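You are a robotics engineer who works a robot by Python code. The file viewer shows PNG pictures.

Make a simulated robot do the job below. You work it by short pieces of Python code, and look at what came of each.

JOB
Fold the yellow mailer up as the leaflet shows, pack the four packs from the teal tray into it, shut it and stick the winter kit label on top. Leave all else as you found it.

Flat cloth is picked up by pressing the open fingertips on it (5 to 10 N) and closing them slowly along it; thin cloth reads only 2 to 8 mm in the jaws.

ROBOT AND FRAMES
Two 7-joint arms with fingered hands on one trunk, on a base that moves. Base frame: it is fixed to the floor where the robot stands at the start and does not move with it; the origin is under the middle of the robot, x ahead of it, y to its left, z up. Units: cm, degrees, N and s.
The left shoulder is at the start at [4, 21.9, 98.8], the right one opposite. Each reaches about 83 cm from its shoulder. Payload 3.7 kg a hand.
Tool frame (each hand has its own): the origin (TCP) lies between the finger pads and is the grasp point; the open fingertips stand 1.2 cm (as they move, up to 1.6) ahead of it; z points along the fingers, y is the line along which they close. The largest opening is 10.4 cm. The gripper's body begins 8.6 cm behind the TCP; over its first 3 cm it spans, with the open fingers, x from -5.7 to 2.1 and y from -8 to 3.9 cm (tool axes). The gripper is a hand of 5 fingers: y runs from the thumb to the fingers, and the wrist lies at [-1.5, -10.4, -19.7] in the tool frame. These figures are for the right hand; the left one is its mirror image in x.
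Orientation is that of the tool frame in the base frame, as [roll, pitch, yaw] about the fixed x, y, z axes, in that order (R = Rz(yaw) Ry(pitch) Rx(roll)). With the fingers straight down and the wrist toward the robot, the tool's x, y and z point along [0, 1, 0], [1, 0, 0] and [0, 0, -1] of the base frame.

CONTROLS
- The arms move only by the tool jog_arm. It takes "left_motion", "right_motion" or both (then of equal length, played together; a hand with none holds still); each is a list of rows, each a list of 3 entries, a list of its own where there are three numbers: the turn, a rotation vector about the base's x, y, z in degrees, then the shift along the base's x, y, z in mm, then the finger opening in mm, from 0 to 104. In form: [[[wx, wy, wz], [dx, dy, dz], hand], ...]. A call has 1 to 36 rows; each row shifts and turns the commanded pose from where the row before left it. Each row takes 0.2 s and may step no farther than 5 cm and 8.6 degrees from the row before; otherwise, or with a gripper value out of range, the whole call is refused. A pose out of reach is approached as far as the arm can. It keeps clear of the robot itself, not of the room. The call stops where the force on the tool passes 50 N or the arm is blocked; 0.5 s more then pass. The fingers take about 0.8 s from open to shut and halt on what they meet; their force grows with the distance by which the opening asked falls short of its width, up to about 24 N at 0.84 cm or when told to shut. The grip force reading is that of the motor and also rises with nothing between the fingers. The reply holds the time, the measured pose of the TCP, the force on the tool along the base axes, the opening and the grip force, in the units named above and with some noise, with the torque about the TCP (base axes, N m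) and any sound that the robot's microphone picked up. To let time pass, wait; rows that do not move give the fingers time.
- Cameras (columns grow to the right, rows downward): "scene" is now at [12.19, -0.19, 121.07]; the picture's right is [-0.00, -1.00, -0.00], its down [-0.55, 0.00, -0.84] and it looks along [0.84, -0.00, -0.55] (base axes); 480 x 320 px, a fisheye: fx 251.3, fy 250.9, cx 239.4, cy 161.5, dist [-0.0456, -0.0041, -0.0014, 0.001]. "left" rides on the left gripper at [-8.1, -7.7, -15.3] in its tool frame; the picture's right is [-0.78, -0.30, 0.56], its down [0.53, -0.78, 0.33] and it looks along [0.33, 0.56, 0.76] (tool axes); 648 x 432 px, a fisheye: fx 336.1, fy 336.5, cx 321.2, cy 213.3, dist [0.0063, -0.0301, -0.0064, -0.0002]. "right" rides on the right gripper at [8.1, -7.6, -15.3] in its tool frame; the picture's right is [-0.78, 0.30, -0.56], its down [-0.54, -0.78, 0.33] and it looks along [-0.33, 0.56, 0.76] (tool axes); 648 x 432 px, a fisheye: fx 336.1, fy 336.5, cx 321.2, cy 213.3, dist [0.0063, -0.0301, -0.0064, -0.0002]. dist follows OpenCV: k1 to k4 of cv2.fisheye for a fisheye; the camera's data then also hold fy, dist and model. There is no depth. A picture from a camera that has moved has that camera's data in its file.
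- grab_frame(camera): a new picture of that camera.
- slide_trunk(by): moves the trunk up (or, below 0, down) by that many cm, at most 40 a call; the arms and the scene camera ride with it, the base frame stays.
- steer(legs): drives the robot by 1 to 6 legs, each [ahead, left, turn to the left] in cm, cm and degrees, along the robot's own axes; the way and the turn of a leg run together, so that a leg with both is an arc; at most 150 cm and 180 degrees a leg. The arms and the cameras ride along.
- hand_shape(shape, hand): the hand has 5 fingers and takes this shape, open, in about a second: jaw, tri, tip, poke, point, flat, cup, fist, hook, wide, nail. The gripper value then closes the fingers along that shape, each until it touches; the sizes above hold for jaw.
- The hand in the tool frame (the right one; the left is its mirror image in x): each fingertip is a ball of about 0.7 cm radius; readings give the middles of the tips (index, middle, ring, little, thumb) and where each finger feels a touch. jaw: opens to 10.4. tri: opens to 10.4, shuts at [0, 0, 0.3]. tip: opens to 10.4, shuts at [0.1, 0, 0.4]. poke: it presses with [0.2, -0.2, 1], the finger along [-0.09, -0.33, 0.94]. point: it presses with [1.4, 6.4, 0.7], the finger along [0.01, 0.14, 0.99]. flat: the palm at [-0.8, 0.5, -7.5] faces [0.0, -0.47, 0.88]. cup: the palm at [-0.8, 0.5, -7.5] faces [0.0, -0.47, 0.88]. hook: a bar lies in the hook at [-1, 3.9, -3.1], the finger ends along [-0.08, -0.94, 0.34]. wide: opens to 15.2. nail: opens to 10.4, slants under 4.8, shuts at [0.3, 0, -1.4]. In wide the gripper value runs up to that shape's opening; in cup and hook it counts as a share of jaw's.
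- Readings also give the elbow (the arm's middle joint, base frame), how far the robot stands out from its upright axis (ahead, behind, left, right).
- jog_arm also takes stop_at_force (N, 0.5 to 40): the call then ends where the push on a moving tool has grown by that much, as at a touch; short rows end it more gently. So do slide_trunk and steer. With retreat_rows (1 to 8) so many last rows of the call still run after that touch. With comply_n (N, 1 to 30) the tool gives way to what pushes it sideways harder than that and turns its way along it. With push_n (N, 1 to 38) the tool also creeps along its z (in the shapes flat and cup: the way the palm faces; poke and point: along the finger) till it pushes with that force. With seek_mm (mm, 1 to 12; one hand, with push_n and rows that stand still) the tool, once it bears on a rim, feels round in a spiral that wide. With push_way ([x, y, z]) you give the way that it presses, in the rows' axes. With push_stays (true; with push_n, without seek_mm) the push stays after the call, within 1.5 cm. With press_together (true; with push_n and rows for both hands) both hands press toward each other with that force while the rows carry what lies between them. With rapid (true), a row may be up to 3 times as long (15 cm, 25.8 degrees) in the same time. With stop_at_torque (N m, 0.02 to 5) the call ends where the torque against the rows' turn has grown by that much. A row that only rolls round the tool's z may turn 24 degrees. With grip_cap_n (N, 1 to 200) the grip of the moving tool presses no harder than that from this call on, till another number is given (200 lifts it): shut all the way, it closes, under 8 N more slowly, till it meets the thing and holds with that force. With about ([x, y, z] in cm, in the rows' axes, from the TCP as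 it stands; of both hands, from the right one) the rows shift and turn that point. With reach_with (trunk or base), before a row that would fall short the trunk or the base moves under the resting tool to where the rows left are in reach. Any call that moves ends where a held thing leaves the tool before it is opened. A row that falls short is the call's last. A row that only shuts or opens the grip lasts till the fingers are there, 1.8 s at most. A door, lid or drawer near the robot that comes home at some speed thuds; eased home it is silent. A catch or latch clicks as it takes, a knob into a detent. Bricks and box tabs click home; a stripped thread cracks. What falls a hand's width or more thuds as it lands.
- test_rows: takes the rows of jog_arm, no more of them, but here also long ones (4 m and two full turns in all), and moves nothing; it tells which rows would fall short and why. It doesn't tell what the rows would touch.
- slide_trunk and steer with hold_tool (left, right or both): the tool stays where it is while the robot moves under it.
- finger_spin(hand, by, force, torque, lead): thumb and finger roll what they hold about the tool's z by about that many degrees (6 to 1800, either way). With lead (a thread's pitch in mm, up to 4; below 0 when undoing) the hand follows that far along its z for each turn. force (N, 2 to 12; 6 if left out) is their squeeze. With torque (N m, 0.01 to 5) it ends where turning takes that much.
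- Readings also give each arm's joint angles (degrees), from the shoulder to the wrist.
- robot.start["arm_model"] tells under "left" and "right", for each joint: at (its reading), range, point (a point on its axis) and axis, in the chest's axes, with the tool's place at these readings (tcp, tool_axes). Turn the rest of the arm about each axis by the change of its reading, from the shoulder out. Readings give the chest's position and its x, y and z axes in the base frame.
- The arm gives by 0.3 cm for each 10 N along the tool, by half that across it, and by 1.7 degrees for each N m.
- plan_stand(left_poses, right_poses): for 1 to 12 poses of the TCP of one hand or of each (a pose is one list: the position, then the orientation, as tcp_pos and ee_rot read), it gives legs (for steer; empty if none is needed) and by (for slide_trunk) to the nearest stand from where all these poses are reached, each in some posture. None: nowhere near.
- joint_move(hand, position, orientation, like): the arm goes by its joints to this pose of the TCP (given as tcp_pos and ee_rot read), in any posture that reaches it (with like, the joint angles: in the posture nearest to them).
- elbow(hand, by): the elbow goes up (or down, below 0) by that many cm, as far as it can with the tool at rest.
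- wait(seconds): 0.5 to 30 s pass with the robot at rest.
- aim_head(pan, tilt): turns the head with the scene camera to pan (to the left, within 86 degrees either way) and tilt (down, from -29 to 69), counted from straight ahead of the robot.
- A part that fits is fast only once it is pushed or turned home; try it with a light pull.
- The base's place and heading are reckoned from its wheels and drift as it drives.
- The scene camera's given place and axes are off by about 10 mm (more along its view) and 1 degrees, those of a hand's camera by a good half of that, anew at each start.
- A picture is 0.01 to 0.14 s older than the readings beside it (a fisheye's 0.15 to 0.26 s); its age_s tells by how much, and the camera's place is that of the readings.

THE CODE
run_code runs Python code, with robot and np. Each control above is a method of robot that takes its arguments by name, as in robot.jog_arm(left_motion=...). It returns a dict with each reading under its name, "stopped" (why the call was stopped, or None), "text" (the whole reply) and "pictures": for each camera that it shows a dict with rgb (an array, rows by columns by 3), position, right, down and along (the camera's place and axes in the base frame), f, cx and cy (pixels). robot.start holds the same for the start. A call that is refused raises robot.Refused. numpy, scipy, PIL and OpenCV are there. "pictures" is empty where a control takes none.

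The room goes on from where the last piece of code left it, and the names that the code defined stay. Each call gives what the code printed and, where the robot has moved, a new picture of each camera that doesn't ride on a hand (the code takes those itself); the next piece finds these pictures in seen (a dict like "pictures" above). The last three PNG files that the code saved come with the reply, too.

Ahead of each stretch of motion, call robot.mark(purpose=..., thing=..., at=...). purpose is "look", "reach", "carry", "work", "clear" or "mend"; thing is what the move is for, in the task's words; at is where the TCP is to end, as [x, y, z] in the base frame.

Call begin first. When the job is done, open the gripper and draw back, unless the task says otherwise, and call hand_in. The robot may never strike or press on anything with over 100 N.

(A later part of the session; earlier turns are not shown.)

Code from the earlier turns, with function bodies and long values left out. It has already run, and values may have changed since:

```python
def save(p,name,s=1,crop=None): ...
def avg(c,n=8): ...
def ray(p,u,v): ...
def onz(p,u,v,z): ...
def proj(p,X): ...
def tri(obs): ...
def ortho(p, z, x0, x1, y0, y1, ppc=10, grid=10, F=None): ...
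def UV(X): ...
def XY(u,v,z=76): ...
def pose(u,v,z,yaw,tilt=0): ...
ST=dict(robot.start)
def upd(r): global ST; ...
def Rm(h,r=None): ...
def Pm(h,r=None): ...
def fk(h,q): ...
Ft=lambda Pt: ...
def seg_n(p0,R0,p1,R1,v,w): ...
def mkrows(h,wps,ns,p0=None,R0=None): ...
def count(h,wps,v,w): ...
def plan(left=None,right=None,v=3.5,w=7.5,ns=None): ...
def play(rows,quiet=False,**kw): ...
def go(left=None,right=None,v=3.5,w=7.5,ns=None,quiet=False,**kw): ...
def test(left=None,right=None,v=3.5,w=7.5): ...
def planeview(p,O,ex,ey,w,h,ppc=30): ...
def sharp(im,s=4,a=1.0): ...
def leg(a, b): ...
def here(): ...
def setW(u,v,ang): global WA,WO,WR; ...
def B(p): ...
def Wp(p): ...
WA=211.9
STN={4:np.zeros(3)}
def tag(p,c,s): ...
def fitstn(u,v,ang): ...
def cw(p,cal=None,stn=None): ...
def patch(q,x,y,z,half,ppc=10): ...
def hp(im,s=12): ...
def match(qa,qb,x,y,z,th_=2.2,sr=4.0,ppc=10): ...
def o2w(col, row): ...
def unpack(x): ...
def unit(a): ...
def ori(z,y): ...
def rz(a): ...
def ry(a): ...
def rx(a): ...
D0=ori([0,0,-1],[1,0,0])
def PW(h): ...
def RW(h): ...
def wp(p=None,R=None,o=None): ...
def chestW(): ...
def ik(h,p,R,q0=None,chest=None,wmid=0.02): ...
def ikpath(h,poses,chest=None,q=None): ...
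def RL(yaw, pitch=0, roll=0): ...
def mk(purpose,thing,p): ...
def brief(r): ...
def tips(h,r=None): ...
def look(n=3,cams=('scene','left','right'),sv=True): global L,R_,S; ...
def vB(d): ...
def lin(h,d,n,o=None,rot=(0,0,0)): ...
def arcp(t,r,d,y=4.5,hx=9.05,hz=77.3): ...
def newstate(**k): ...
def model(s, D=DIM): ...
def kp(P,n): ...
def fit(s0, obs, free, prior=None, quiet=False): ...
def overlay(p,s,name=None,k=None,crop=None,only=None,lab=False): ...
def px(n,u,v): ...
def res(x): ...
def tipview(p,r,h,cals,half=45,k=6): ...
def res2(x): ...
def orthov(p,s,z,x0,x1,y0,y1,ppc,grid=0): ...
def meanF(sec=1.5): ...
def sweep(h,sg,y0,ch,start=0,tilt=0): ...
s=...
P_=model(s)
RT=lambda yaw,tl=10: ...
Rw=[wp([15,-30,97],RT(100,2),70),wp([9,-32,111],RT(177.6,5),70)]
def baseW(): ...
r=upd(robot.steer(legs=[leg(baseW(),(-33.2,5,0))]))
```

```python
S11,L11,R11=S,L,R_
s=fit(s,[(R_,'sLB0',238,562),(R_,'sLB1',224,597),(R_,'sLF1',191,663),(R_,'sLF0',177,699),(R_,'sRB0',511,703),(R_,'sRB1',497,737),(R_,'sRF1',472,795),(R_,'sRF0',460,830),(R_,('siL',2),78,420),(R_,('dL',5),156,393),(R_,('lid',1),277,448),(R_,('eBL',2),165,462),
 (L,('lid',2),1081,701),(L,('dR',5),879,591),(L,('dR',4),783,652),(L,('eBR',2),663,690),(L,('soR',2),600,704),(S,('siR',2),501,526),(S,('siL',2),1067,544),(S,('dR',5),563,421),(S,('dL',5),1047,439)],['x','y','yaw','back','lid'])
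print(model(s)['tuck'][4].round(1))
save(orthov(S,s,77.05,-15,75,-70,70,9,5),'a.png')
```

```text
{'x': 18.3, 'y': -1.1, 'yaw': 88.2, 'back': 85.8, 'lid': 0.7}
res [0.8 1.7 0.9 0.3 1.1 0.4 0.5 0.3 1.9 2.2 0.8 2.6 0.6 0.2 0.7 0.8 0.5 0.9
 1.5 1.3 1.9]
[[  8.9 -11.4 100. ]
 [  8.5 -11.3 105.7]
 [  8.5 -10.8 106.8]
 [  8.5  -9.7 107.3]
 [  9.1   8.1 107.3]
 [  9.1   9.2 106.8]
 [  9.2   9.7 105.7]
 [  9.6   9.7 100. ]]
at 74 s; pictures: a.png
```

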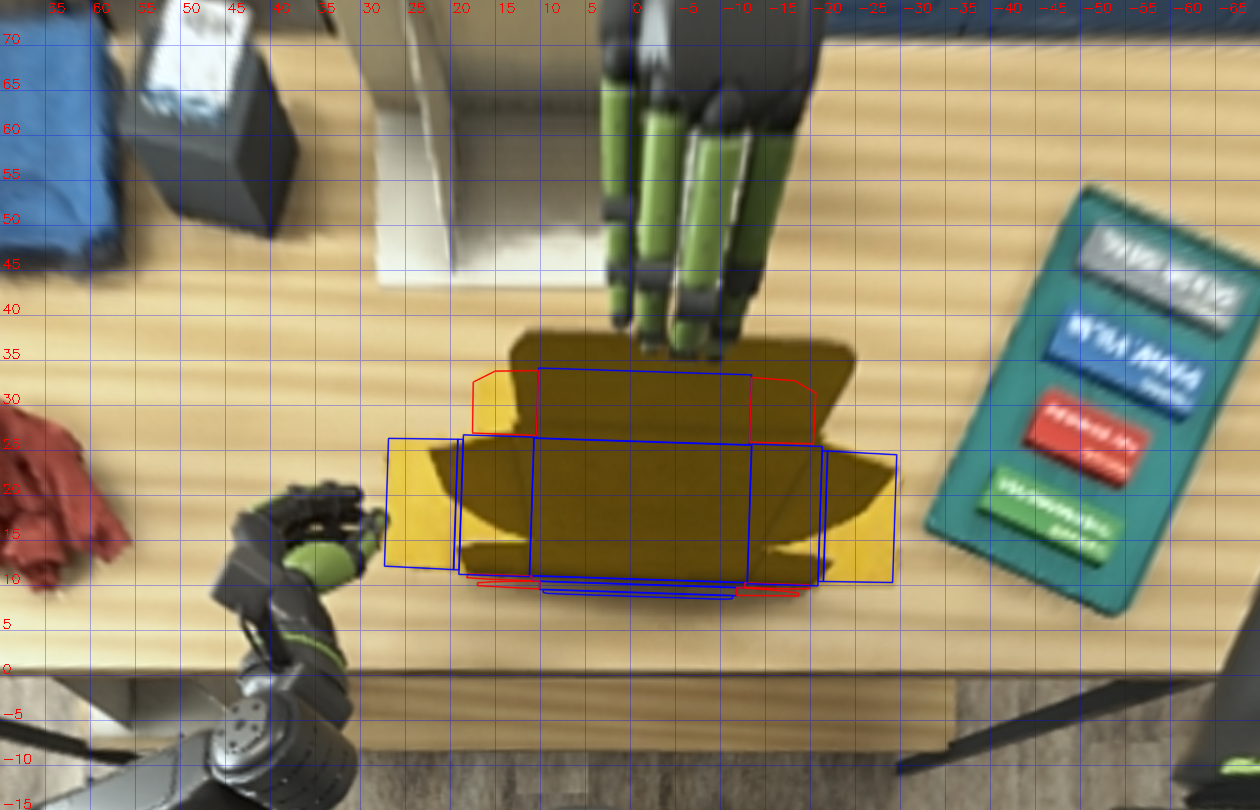

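```python
mk('reach','yellow mailer: tuck flap, to turn the blank round',[8.85,-1,103.5])
r=go(left=[wp([4,32,92],RL(-50,28),8),wp([1,41,88],RL(-60,25),8)],right=[wp([8.9,-1,107.5],RT(178.2,4),55),wp([8.85,-1,103.5],RT(178.2,3),25)],ns=[3,3])
r=play({'right':lin('right',[0,0,0],2,0)},grip_cap_n=16)
look();
```

```text
t=76.1 stopped=None
 l p=[ 0.96 41.3  87.92] z=[ 0.45 -0.78 -0.42] y=[ 0.87  0.5  -0.  ] F=[-0.3  0.2  1.1] w=0.68 g=0.2 q=[-13  94 -54 111  83  44  61] el=[-29.  59. 121.]
 r p=[  8.83  -0.89 103.55] z=[ 0.05 -0.01 -1.  ] y=[-1.    0.04 -0.05] F=[0.  0.2 0.1] w=2.77 g=7.7 q=[  94   18  -91   77  124 -106 -113] el=[  2. -24. 123.]
t=77.9 stopped=None
 l p=[ 0.97 41.23 87.86] z=[ 0.45 -0.78 -0.42] y=[ 0.87  0.5  -0.  ] F=[-0.1 -0.5  0.2] w=0.68 g=0.0 q=[-12  94 -54 111  83  44  61] el=[-29.  59. 121.]
 r p=[  8.85  -0.85 103.52] z=[ 0.05 -0.01 -1.  ] y=[-1.    0.04 -0.05] F=[-0.4 -0.7  0.6] w=0.16 g=16.2 q=[  94   18  -91   77  124 -106 -113] el=[  2. -24. 123.]
 ! left_mean force: [0.06, 0.06, 0.17]
 ! right_mean force: [-0.11, -0.1, 0.06]
 ! right_touch: [[0.58, 0.22, 0.43], [-1.07, 0.03, 0.24], [-2.69, -0.23, 0.12], -, [0.07, -0.13, 0.16]]
at 78 s; pictures: scene, a.png, b.png, c.png
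```

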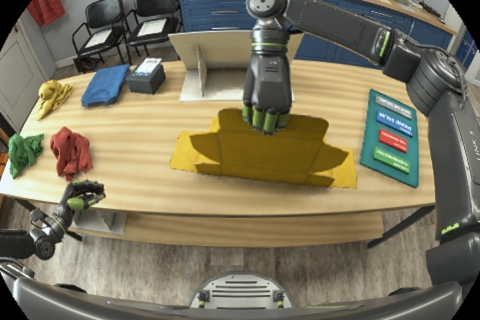

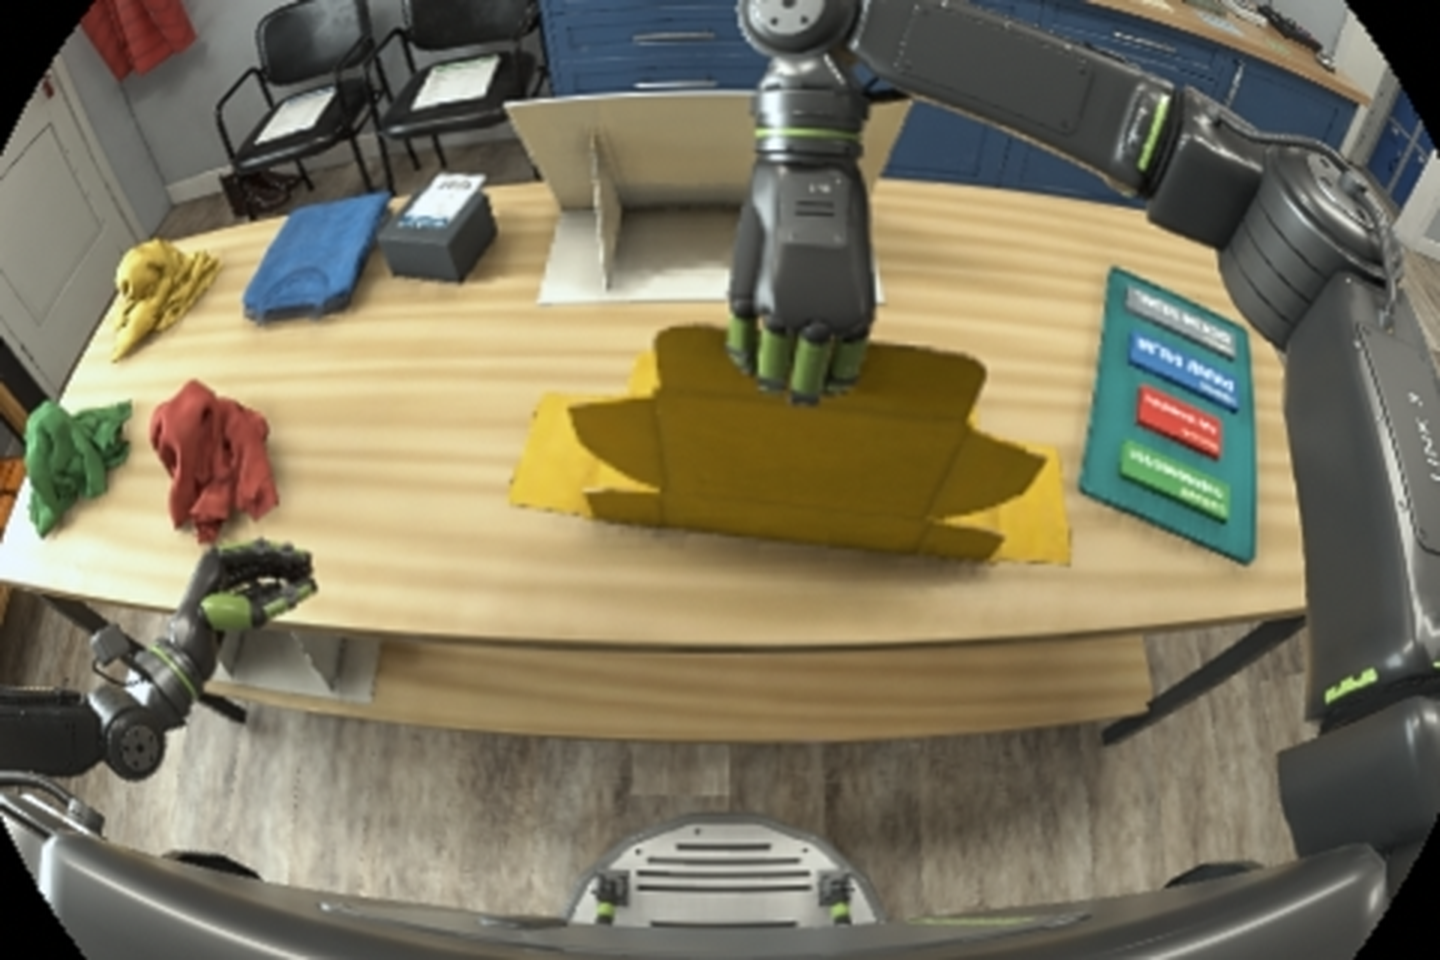

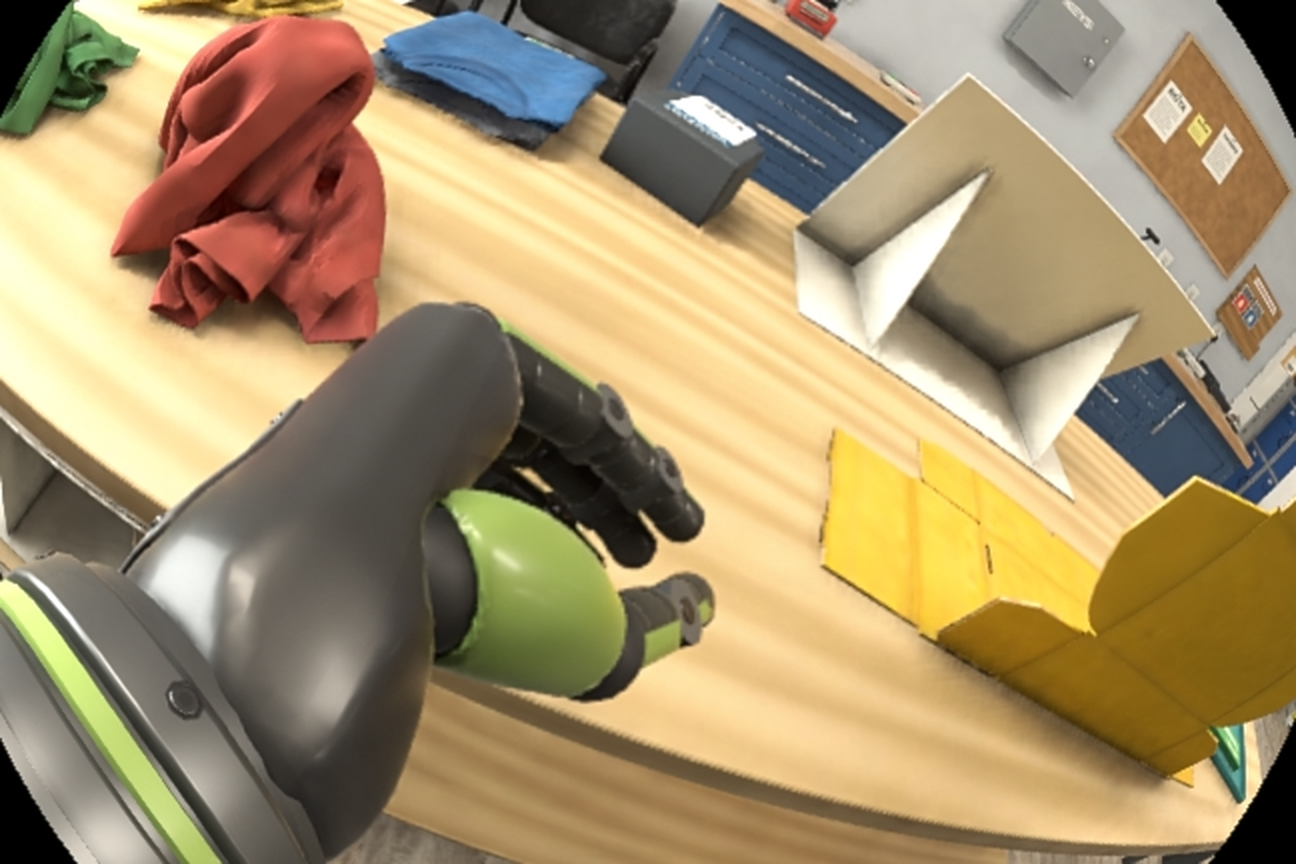

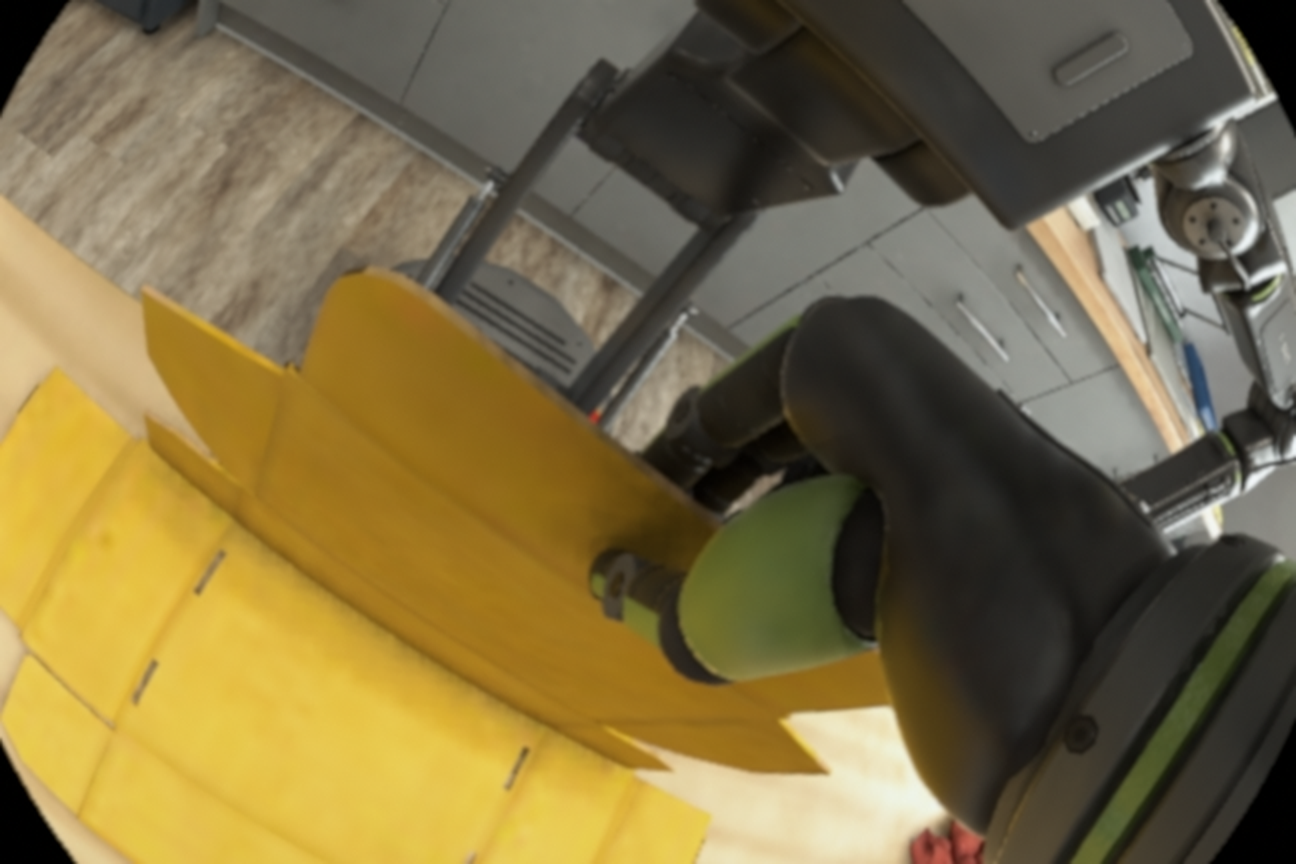

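```python
def twp(a,c,z): 
    t=np.radians(174-a); return wp([c[0]+9.4*np.cos(t),c[1]+9.4*np.sin(t),z],RT(178.2-a,3),0)
mk('carry','yellow mailer: turn the blank round',[14.9,5,103.5])
T1=[twp(3,(17.8,-1.2),104.6),twp(24,(15.5,0.8),104.8),twp(46,(13.5,2.2),104.8),twp(68,(12.2,3),104.8),twp(90,(11.8,3.5),104.8)]
test(right=T1)
r=go(right=T1,ns=[2,4,4,4,4])
look();
```

```text
every row is in reach
right fingertips at the last pose, as now bent (base frame): [[112.1, -6.4, 104.4], [110.8, -7.1, 104.5], [109.2, -8.0, 104.8], [107.9, -8.7, 106.1], [111.1, -5.5, 104.6]]
t=82.3 stopped=None
 l p=[ 0.97 41.23 87.86] z=[ 0.45 -0.78 -0.42] y=[ 0.87  0.5  -0.  ] F=[-0.3  0.8  0.6] w=0.68 g=0.1 q=[-12  94 -54 112  83  44  61] el=[-28.  58. 122.]
 r p=[ 12.66  12.78 104.87] z=[ 0.   -0.05 -1.  ] y=[ 0.03  1.   -0.05] F=[-0.5 -0.  -0.6] w=0.17 g=16.2 q=[ 104   16 -102   86  118  -52  -26] el=[  1. -23. 128.]
 ! right_touch: [[0.5, 0.26, 0.3], [-0.96, 0.06, 0.38], [-2.68, -0.18, -0.08], -, [-0.08, -0.2, 0.25]]
at 82 s; pictures: scene, a.png, b.png, c.png
```

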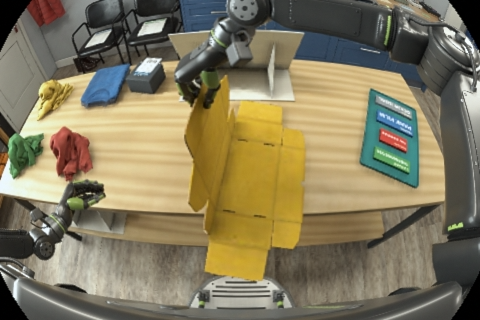

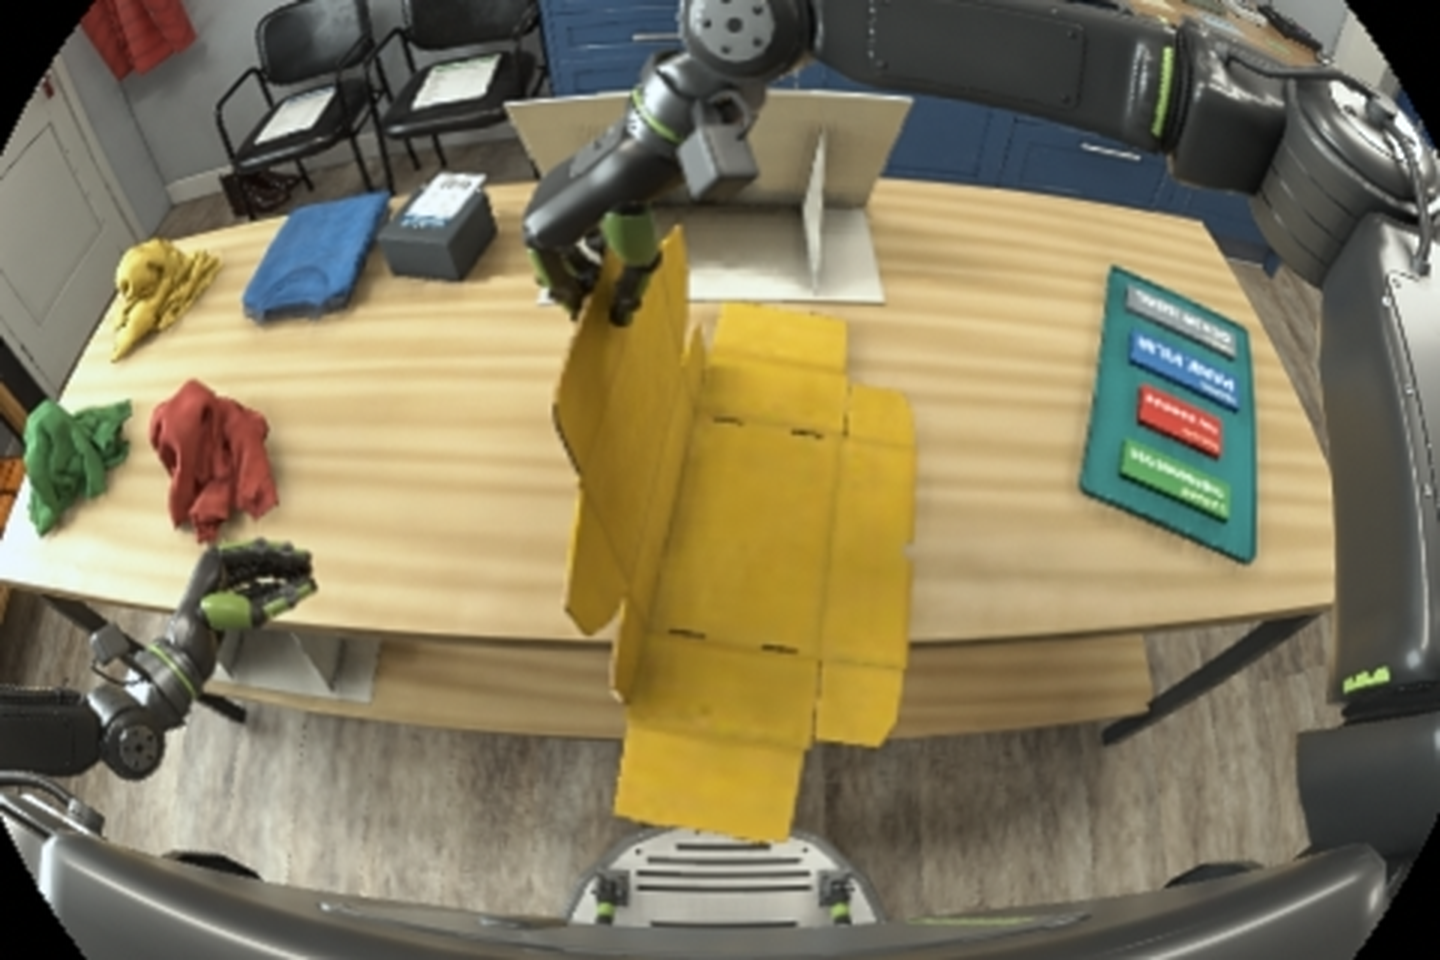

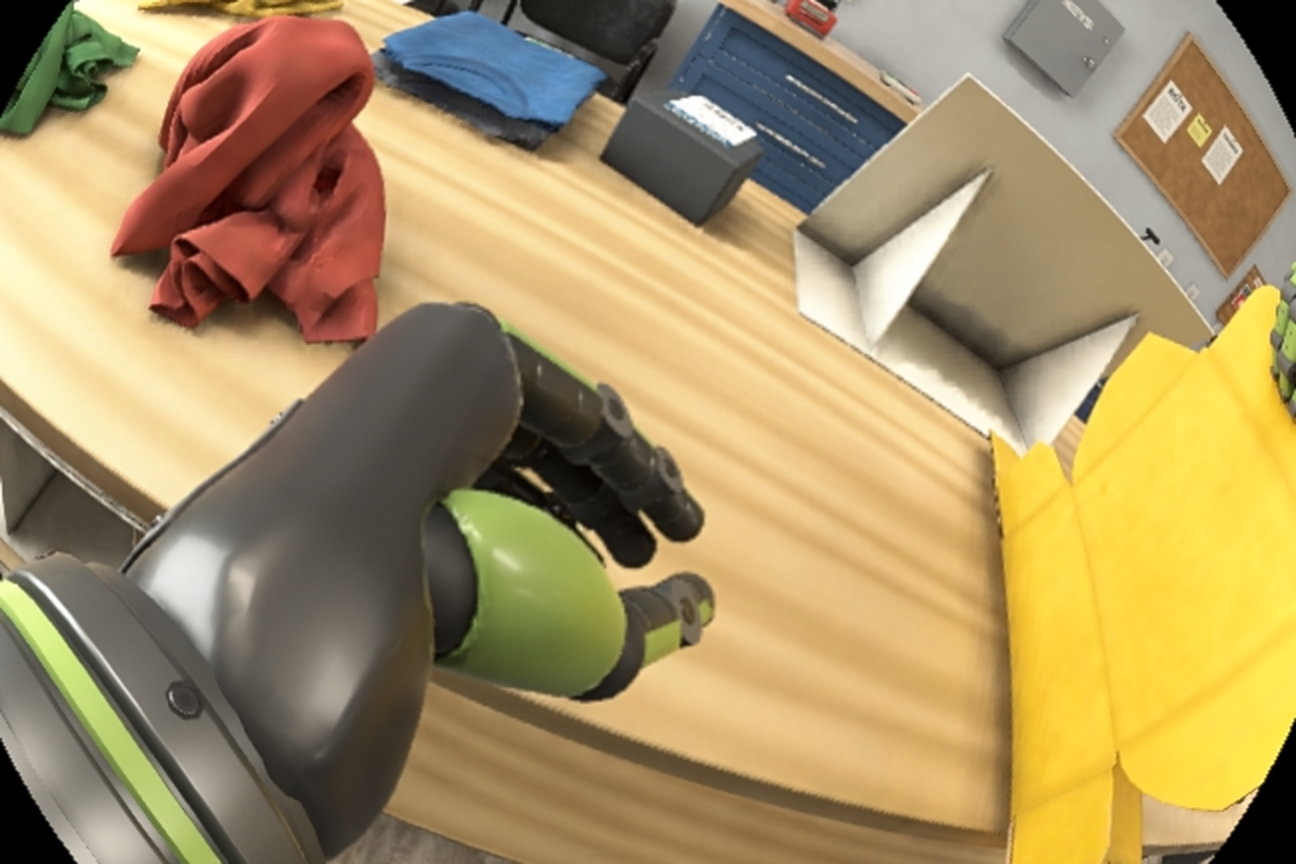

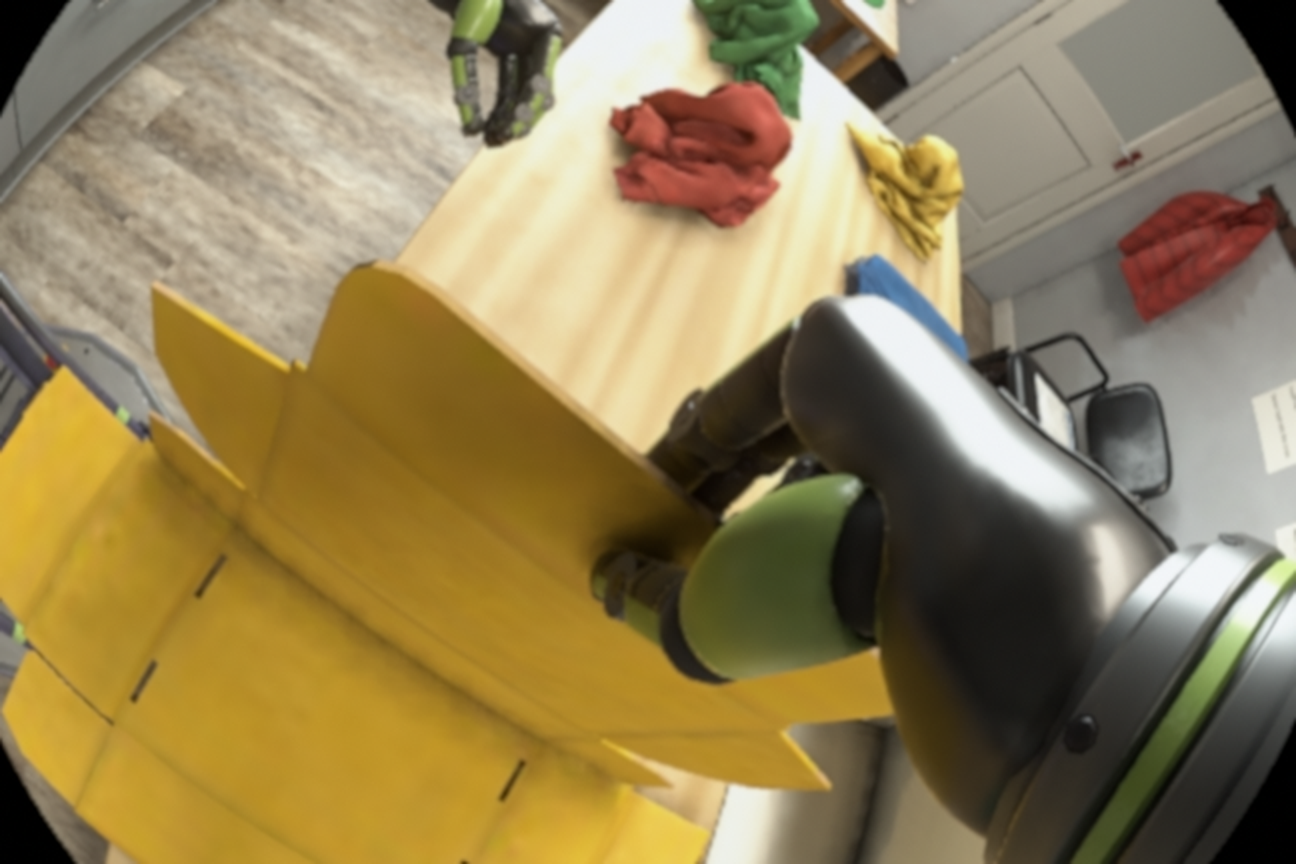

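```python
T2=[twp(112,(11.5,4),104.9),twp(134,(10.8,4.6),104.9),twp(156,(9,5),104.9),twp(174,(5.6,5),104.8)]
r=go(right=T2,ns=[4,4,4,5])
look();
```

```text
t=86.1 stopped=None
 l p=[ 0.96 41.24 87.87] z=[ 0.45 -0.78 -0.42] y=[ 0.87  0.5  -0.  ] F=[ 0.  -0.9  1. ] w=0.68 g=0.1 q=[-12  95 -54 112  83  44  61] el=[-29.  59. 121.]
 r p=[ 14.95   4.74 104.84] z=[-0.06 -0.   -1.  ] y=[ 1.    0.07 -0.06] F=[-0.5  0.4 -0.5] w=0.05 g=16.0 q=[ 125   14 -122  106   81  -58   91] el=[ -3. -23. 137.]
 ! right_touch: [[0.65, 0.05, 0.29], [-1.04, -0.04, 0.35], [-2.65, -0.08, -0.01], [-4.28, -0.25, -1.14], [-0.11, -0.34, 0.2]]
at 86 s; pictures: scene, a.png, b.png, c.png
```

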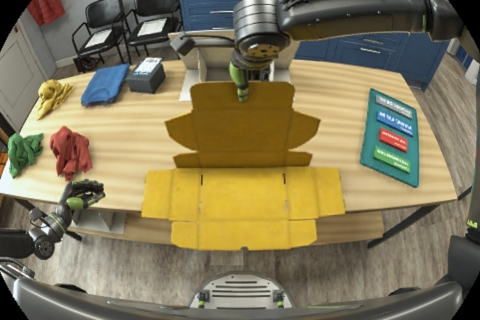

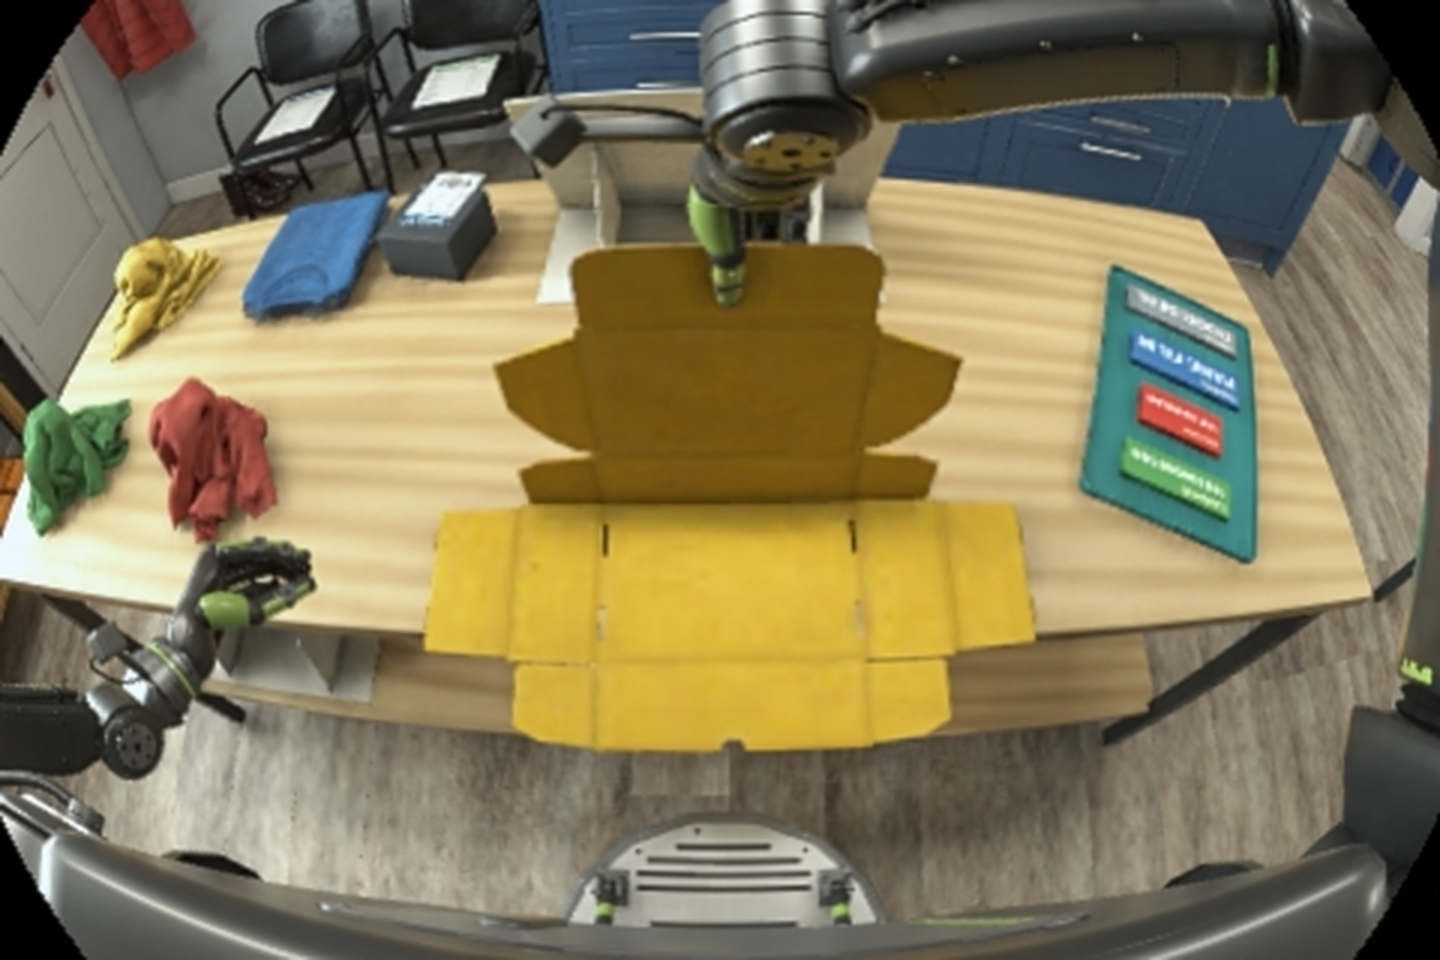

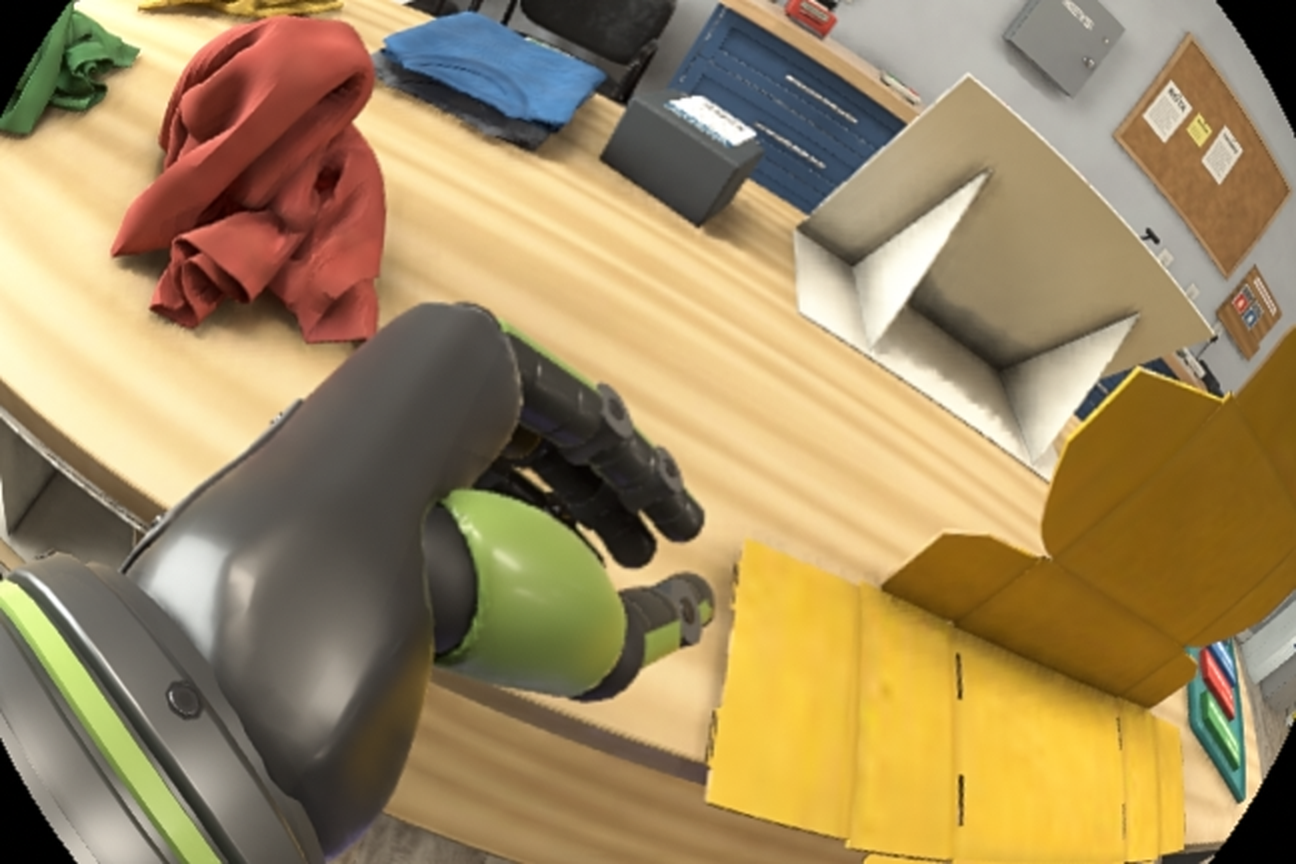

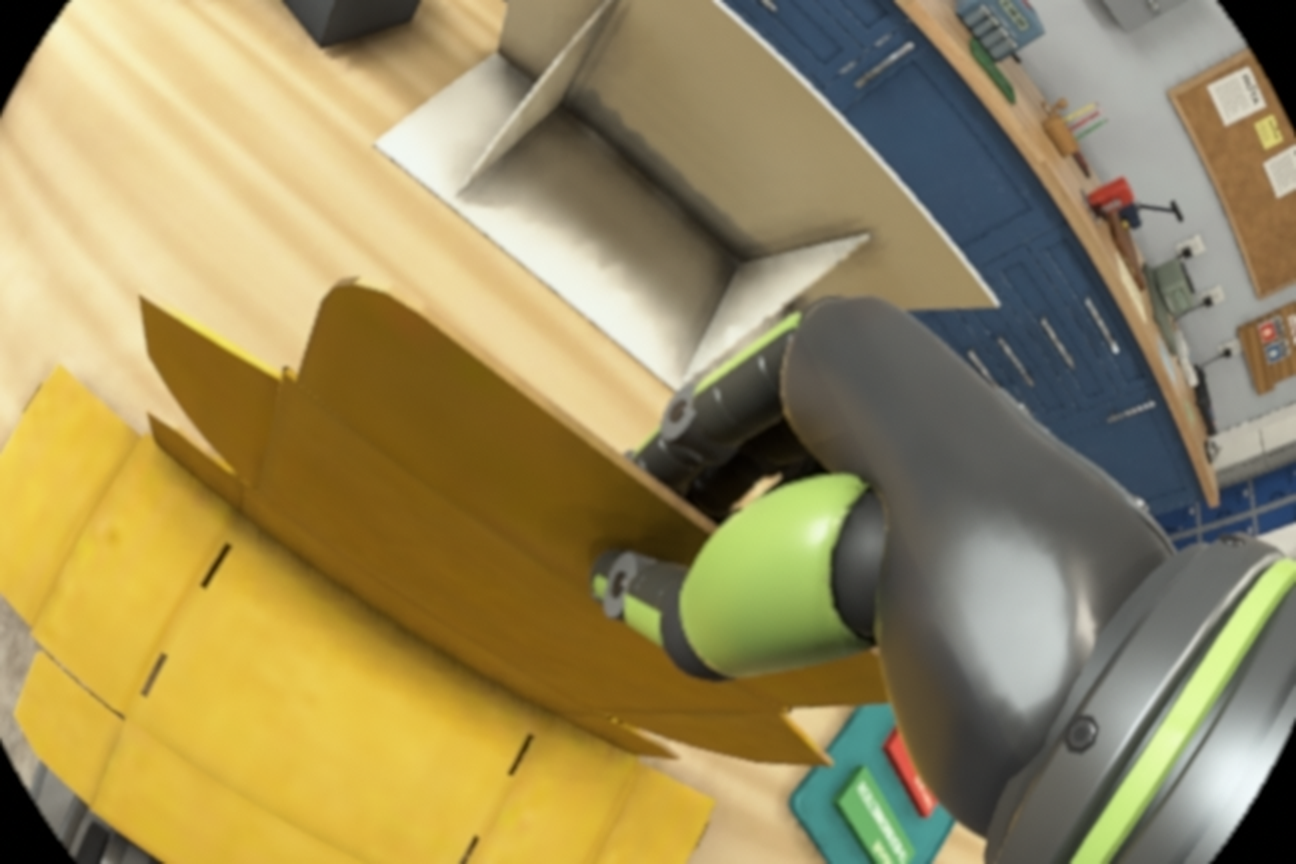

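```python
s=fit(dict(s,x=6.5,y=5,yaw=-90,rx=5,z=77.6),[(R_,'sLB0',228,546),(R_,'sLB1',205,585),(R_,'sLF1',163,655),(R_,'sLF0',145,694),(R_,'sRB0',531,736),(R_,'sRB1',512,773),(R_,('siL',2),60,365),(R_,('dL',5),140,296),(R_,('siR',2),715,802),(R_,('eBL',2),149,414),
 (L,'sLB0',958,653),(L,'sLB1',960,698),(L,'sLF1',961,775),(L,'sLF0',961,825),(L,('siL',2),746,540),(L,('siL',1),705,802),(L,('dL',5),1138,368),(S,('siL',1),424,650),(S,('siR',1),1036,640),(S,('siR',2),1014,503),(S,('dL',5),494,366),(S,('dR',5),962,359)],['x','y','z','rx','ry','yaw','back','lid'])
overlay(S,s,'a.png');
```

```text
{'x': 6.1, 'y': 4.5, 'z': 77.8, 'rx': 3.9, 'ry': -0.7, 'yaw': -90.0, 'back': 85.5, 'lid': -3.7}
res [1.3 0.9 0.8 0.7 2.  0.7 0.4 2.  3.1 2.3 1.7 1.4 1.2 1.1 0.5 0.9 0.9 1.5
 2.8 2.9 1.1 1.4]
at 86 s; pictures: a.png
```

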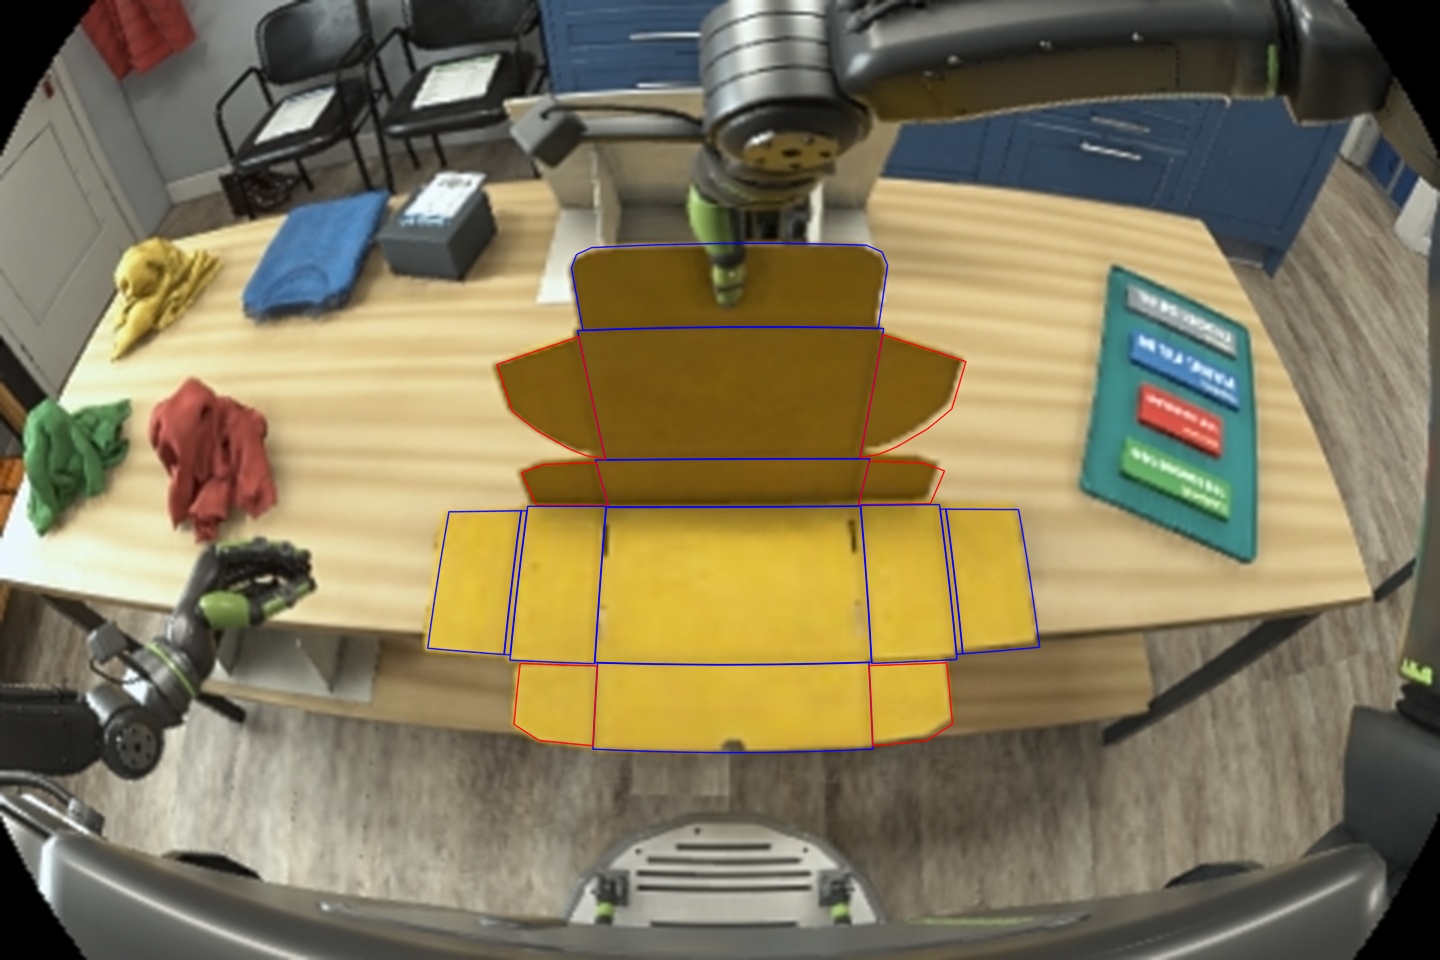

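```python
r=go(right=[wp([13.6,4.75,104.3],RT(4.2,2),0),wp([13.6,4.75,103.5],RT(4.2,1),0)],ns=[2,2],quiet=True)
mk('clear','yellow mailer: tuck flap',[13.4,4.5,109.5])
r=play({'right':lin('right',[0,0,0],1,45)},quiet=True)
HOLDR=ry(-8)*rz(90)*D0
print(HOLDR.as_matrix().round(2))
Rw=[wp([13.4,4.5,109.5],RT(8,0),50),wp([6,2.5,108.5],rz(28)*D0,55),wp([5,1,95],ry(-5)*rz(68)*D0,65),wp([6.5,0.5,81.5],HOLDR,70)]
Lw=[wp([-3,40,86],RL(-62,20),8),wp([-8,37,81],RL(-66,10),8),wp([-10,33,76],RL(-70,2),8),wp([-9.3,27,73.3],RL(-70,0),8)]
test(Lw,Rw)
```

```text
[[-0.99  0.    0.14]
 [ 0.    1.    0.  ]
 [-0.14  0.   -0.99]]
every row is in reach
left fingertips at the last pose, as now bent (base frame): [[136.6, -7.2, 74.0], [136.6, -7.2, 72.3], [136.9, -7.5, 70.6], [137.7, -8.4, 69.1], [138.1, -5.4, 73.4]]
right fingertips at the last pose, as now bent (base frame): [[112.4, 5.2, 81.0], [110.9, 4.3, 81.2], [109.6, 3.4, 81.9], [108.6, 2.5, 83.3], [108.7, 10.0, 81.1]]
at 89 s; pictures: scene
```

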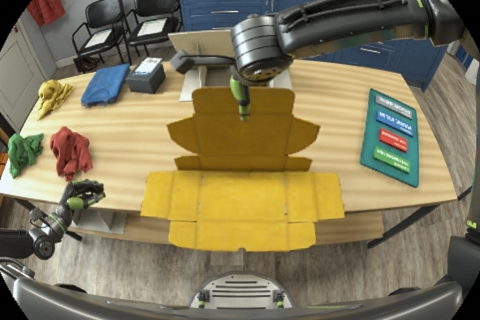

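```python
mk('reach','yellow mailer: floor and front wall',[6.5,0.5,78.6])
r=go(Lw,Rw)
look();
```

```text
t=92.1 stopped=None
 l p=[-9.22 26.89 73.5 ] z=[ 0.34 -0.94  0.  ] y=[0.94 0.34 0.  ] F=[-0.5  0.8 -0.4] w=0.68 g=0.1 q=[-10  50 -65  74  44  67  80] el=[-33.  50. 100.]
 r p=[ 6.46  0.63 81.4 ] z=[ 0.13  0.01 -0.99] y=[0.   1.   0.01] F=[-0.4 -0.6 -0.3] w=6.81 g=0.1 q=[  99   24 -143  106   51   -2   22] el=[  0. -28. 124.]
at 92 s; pictures: scene, a.png, b.png, c.png
```

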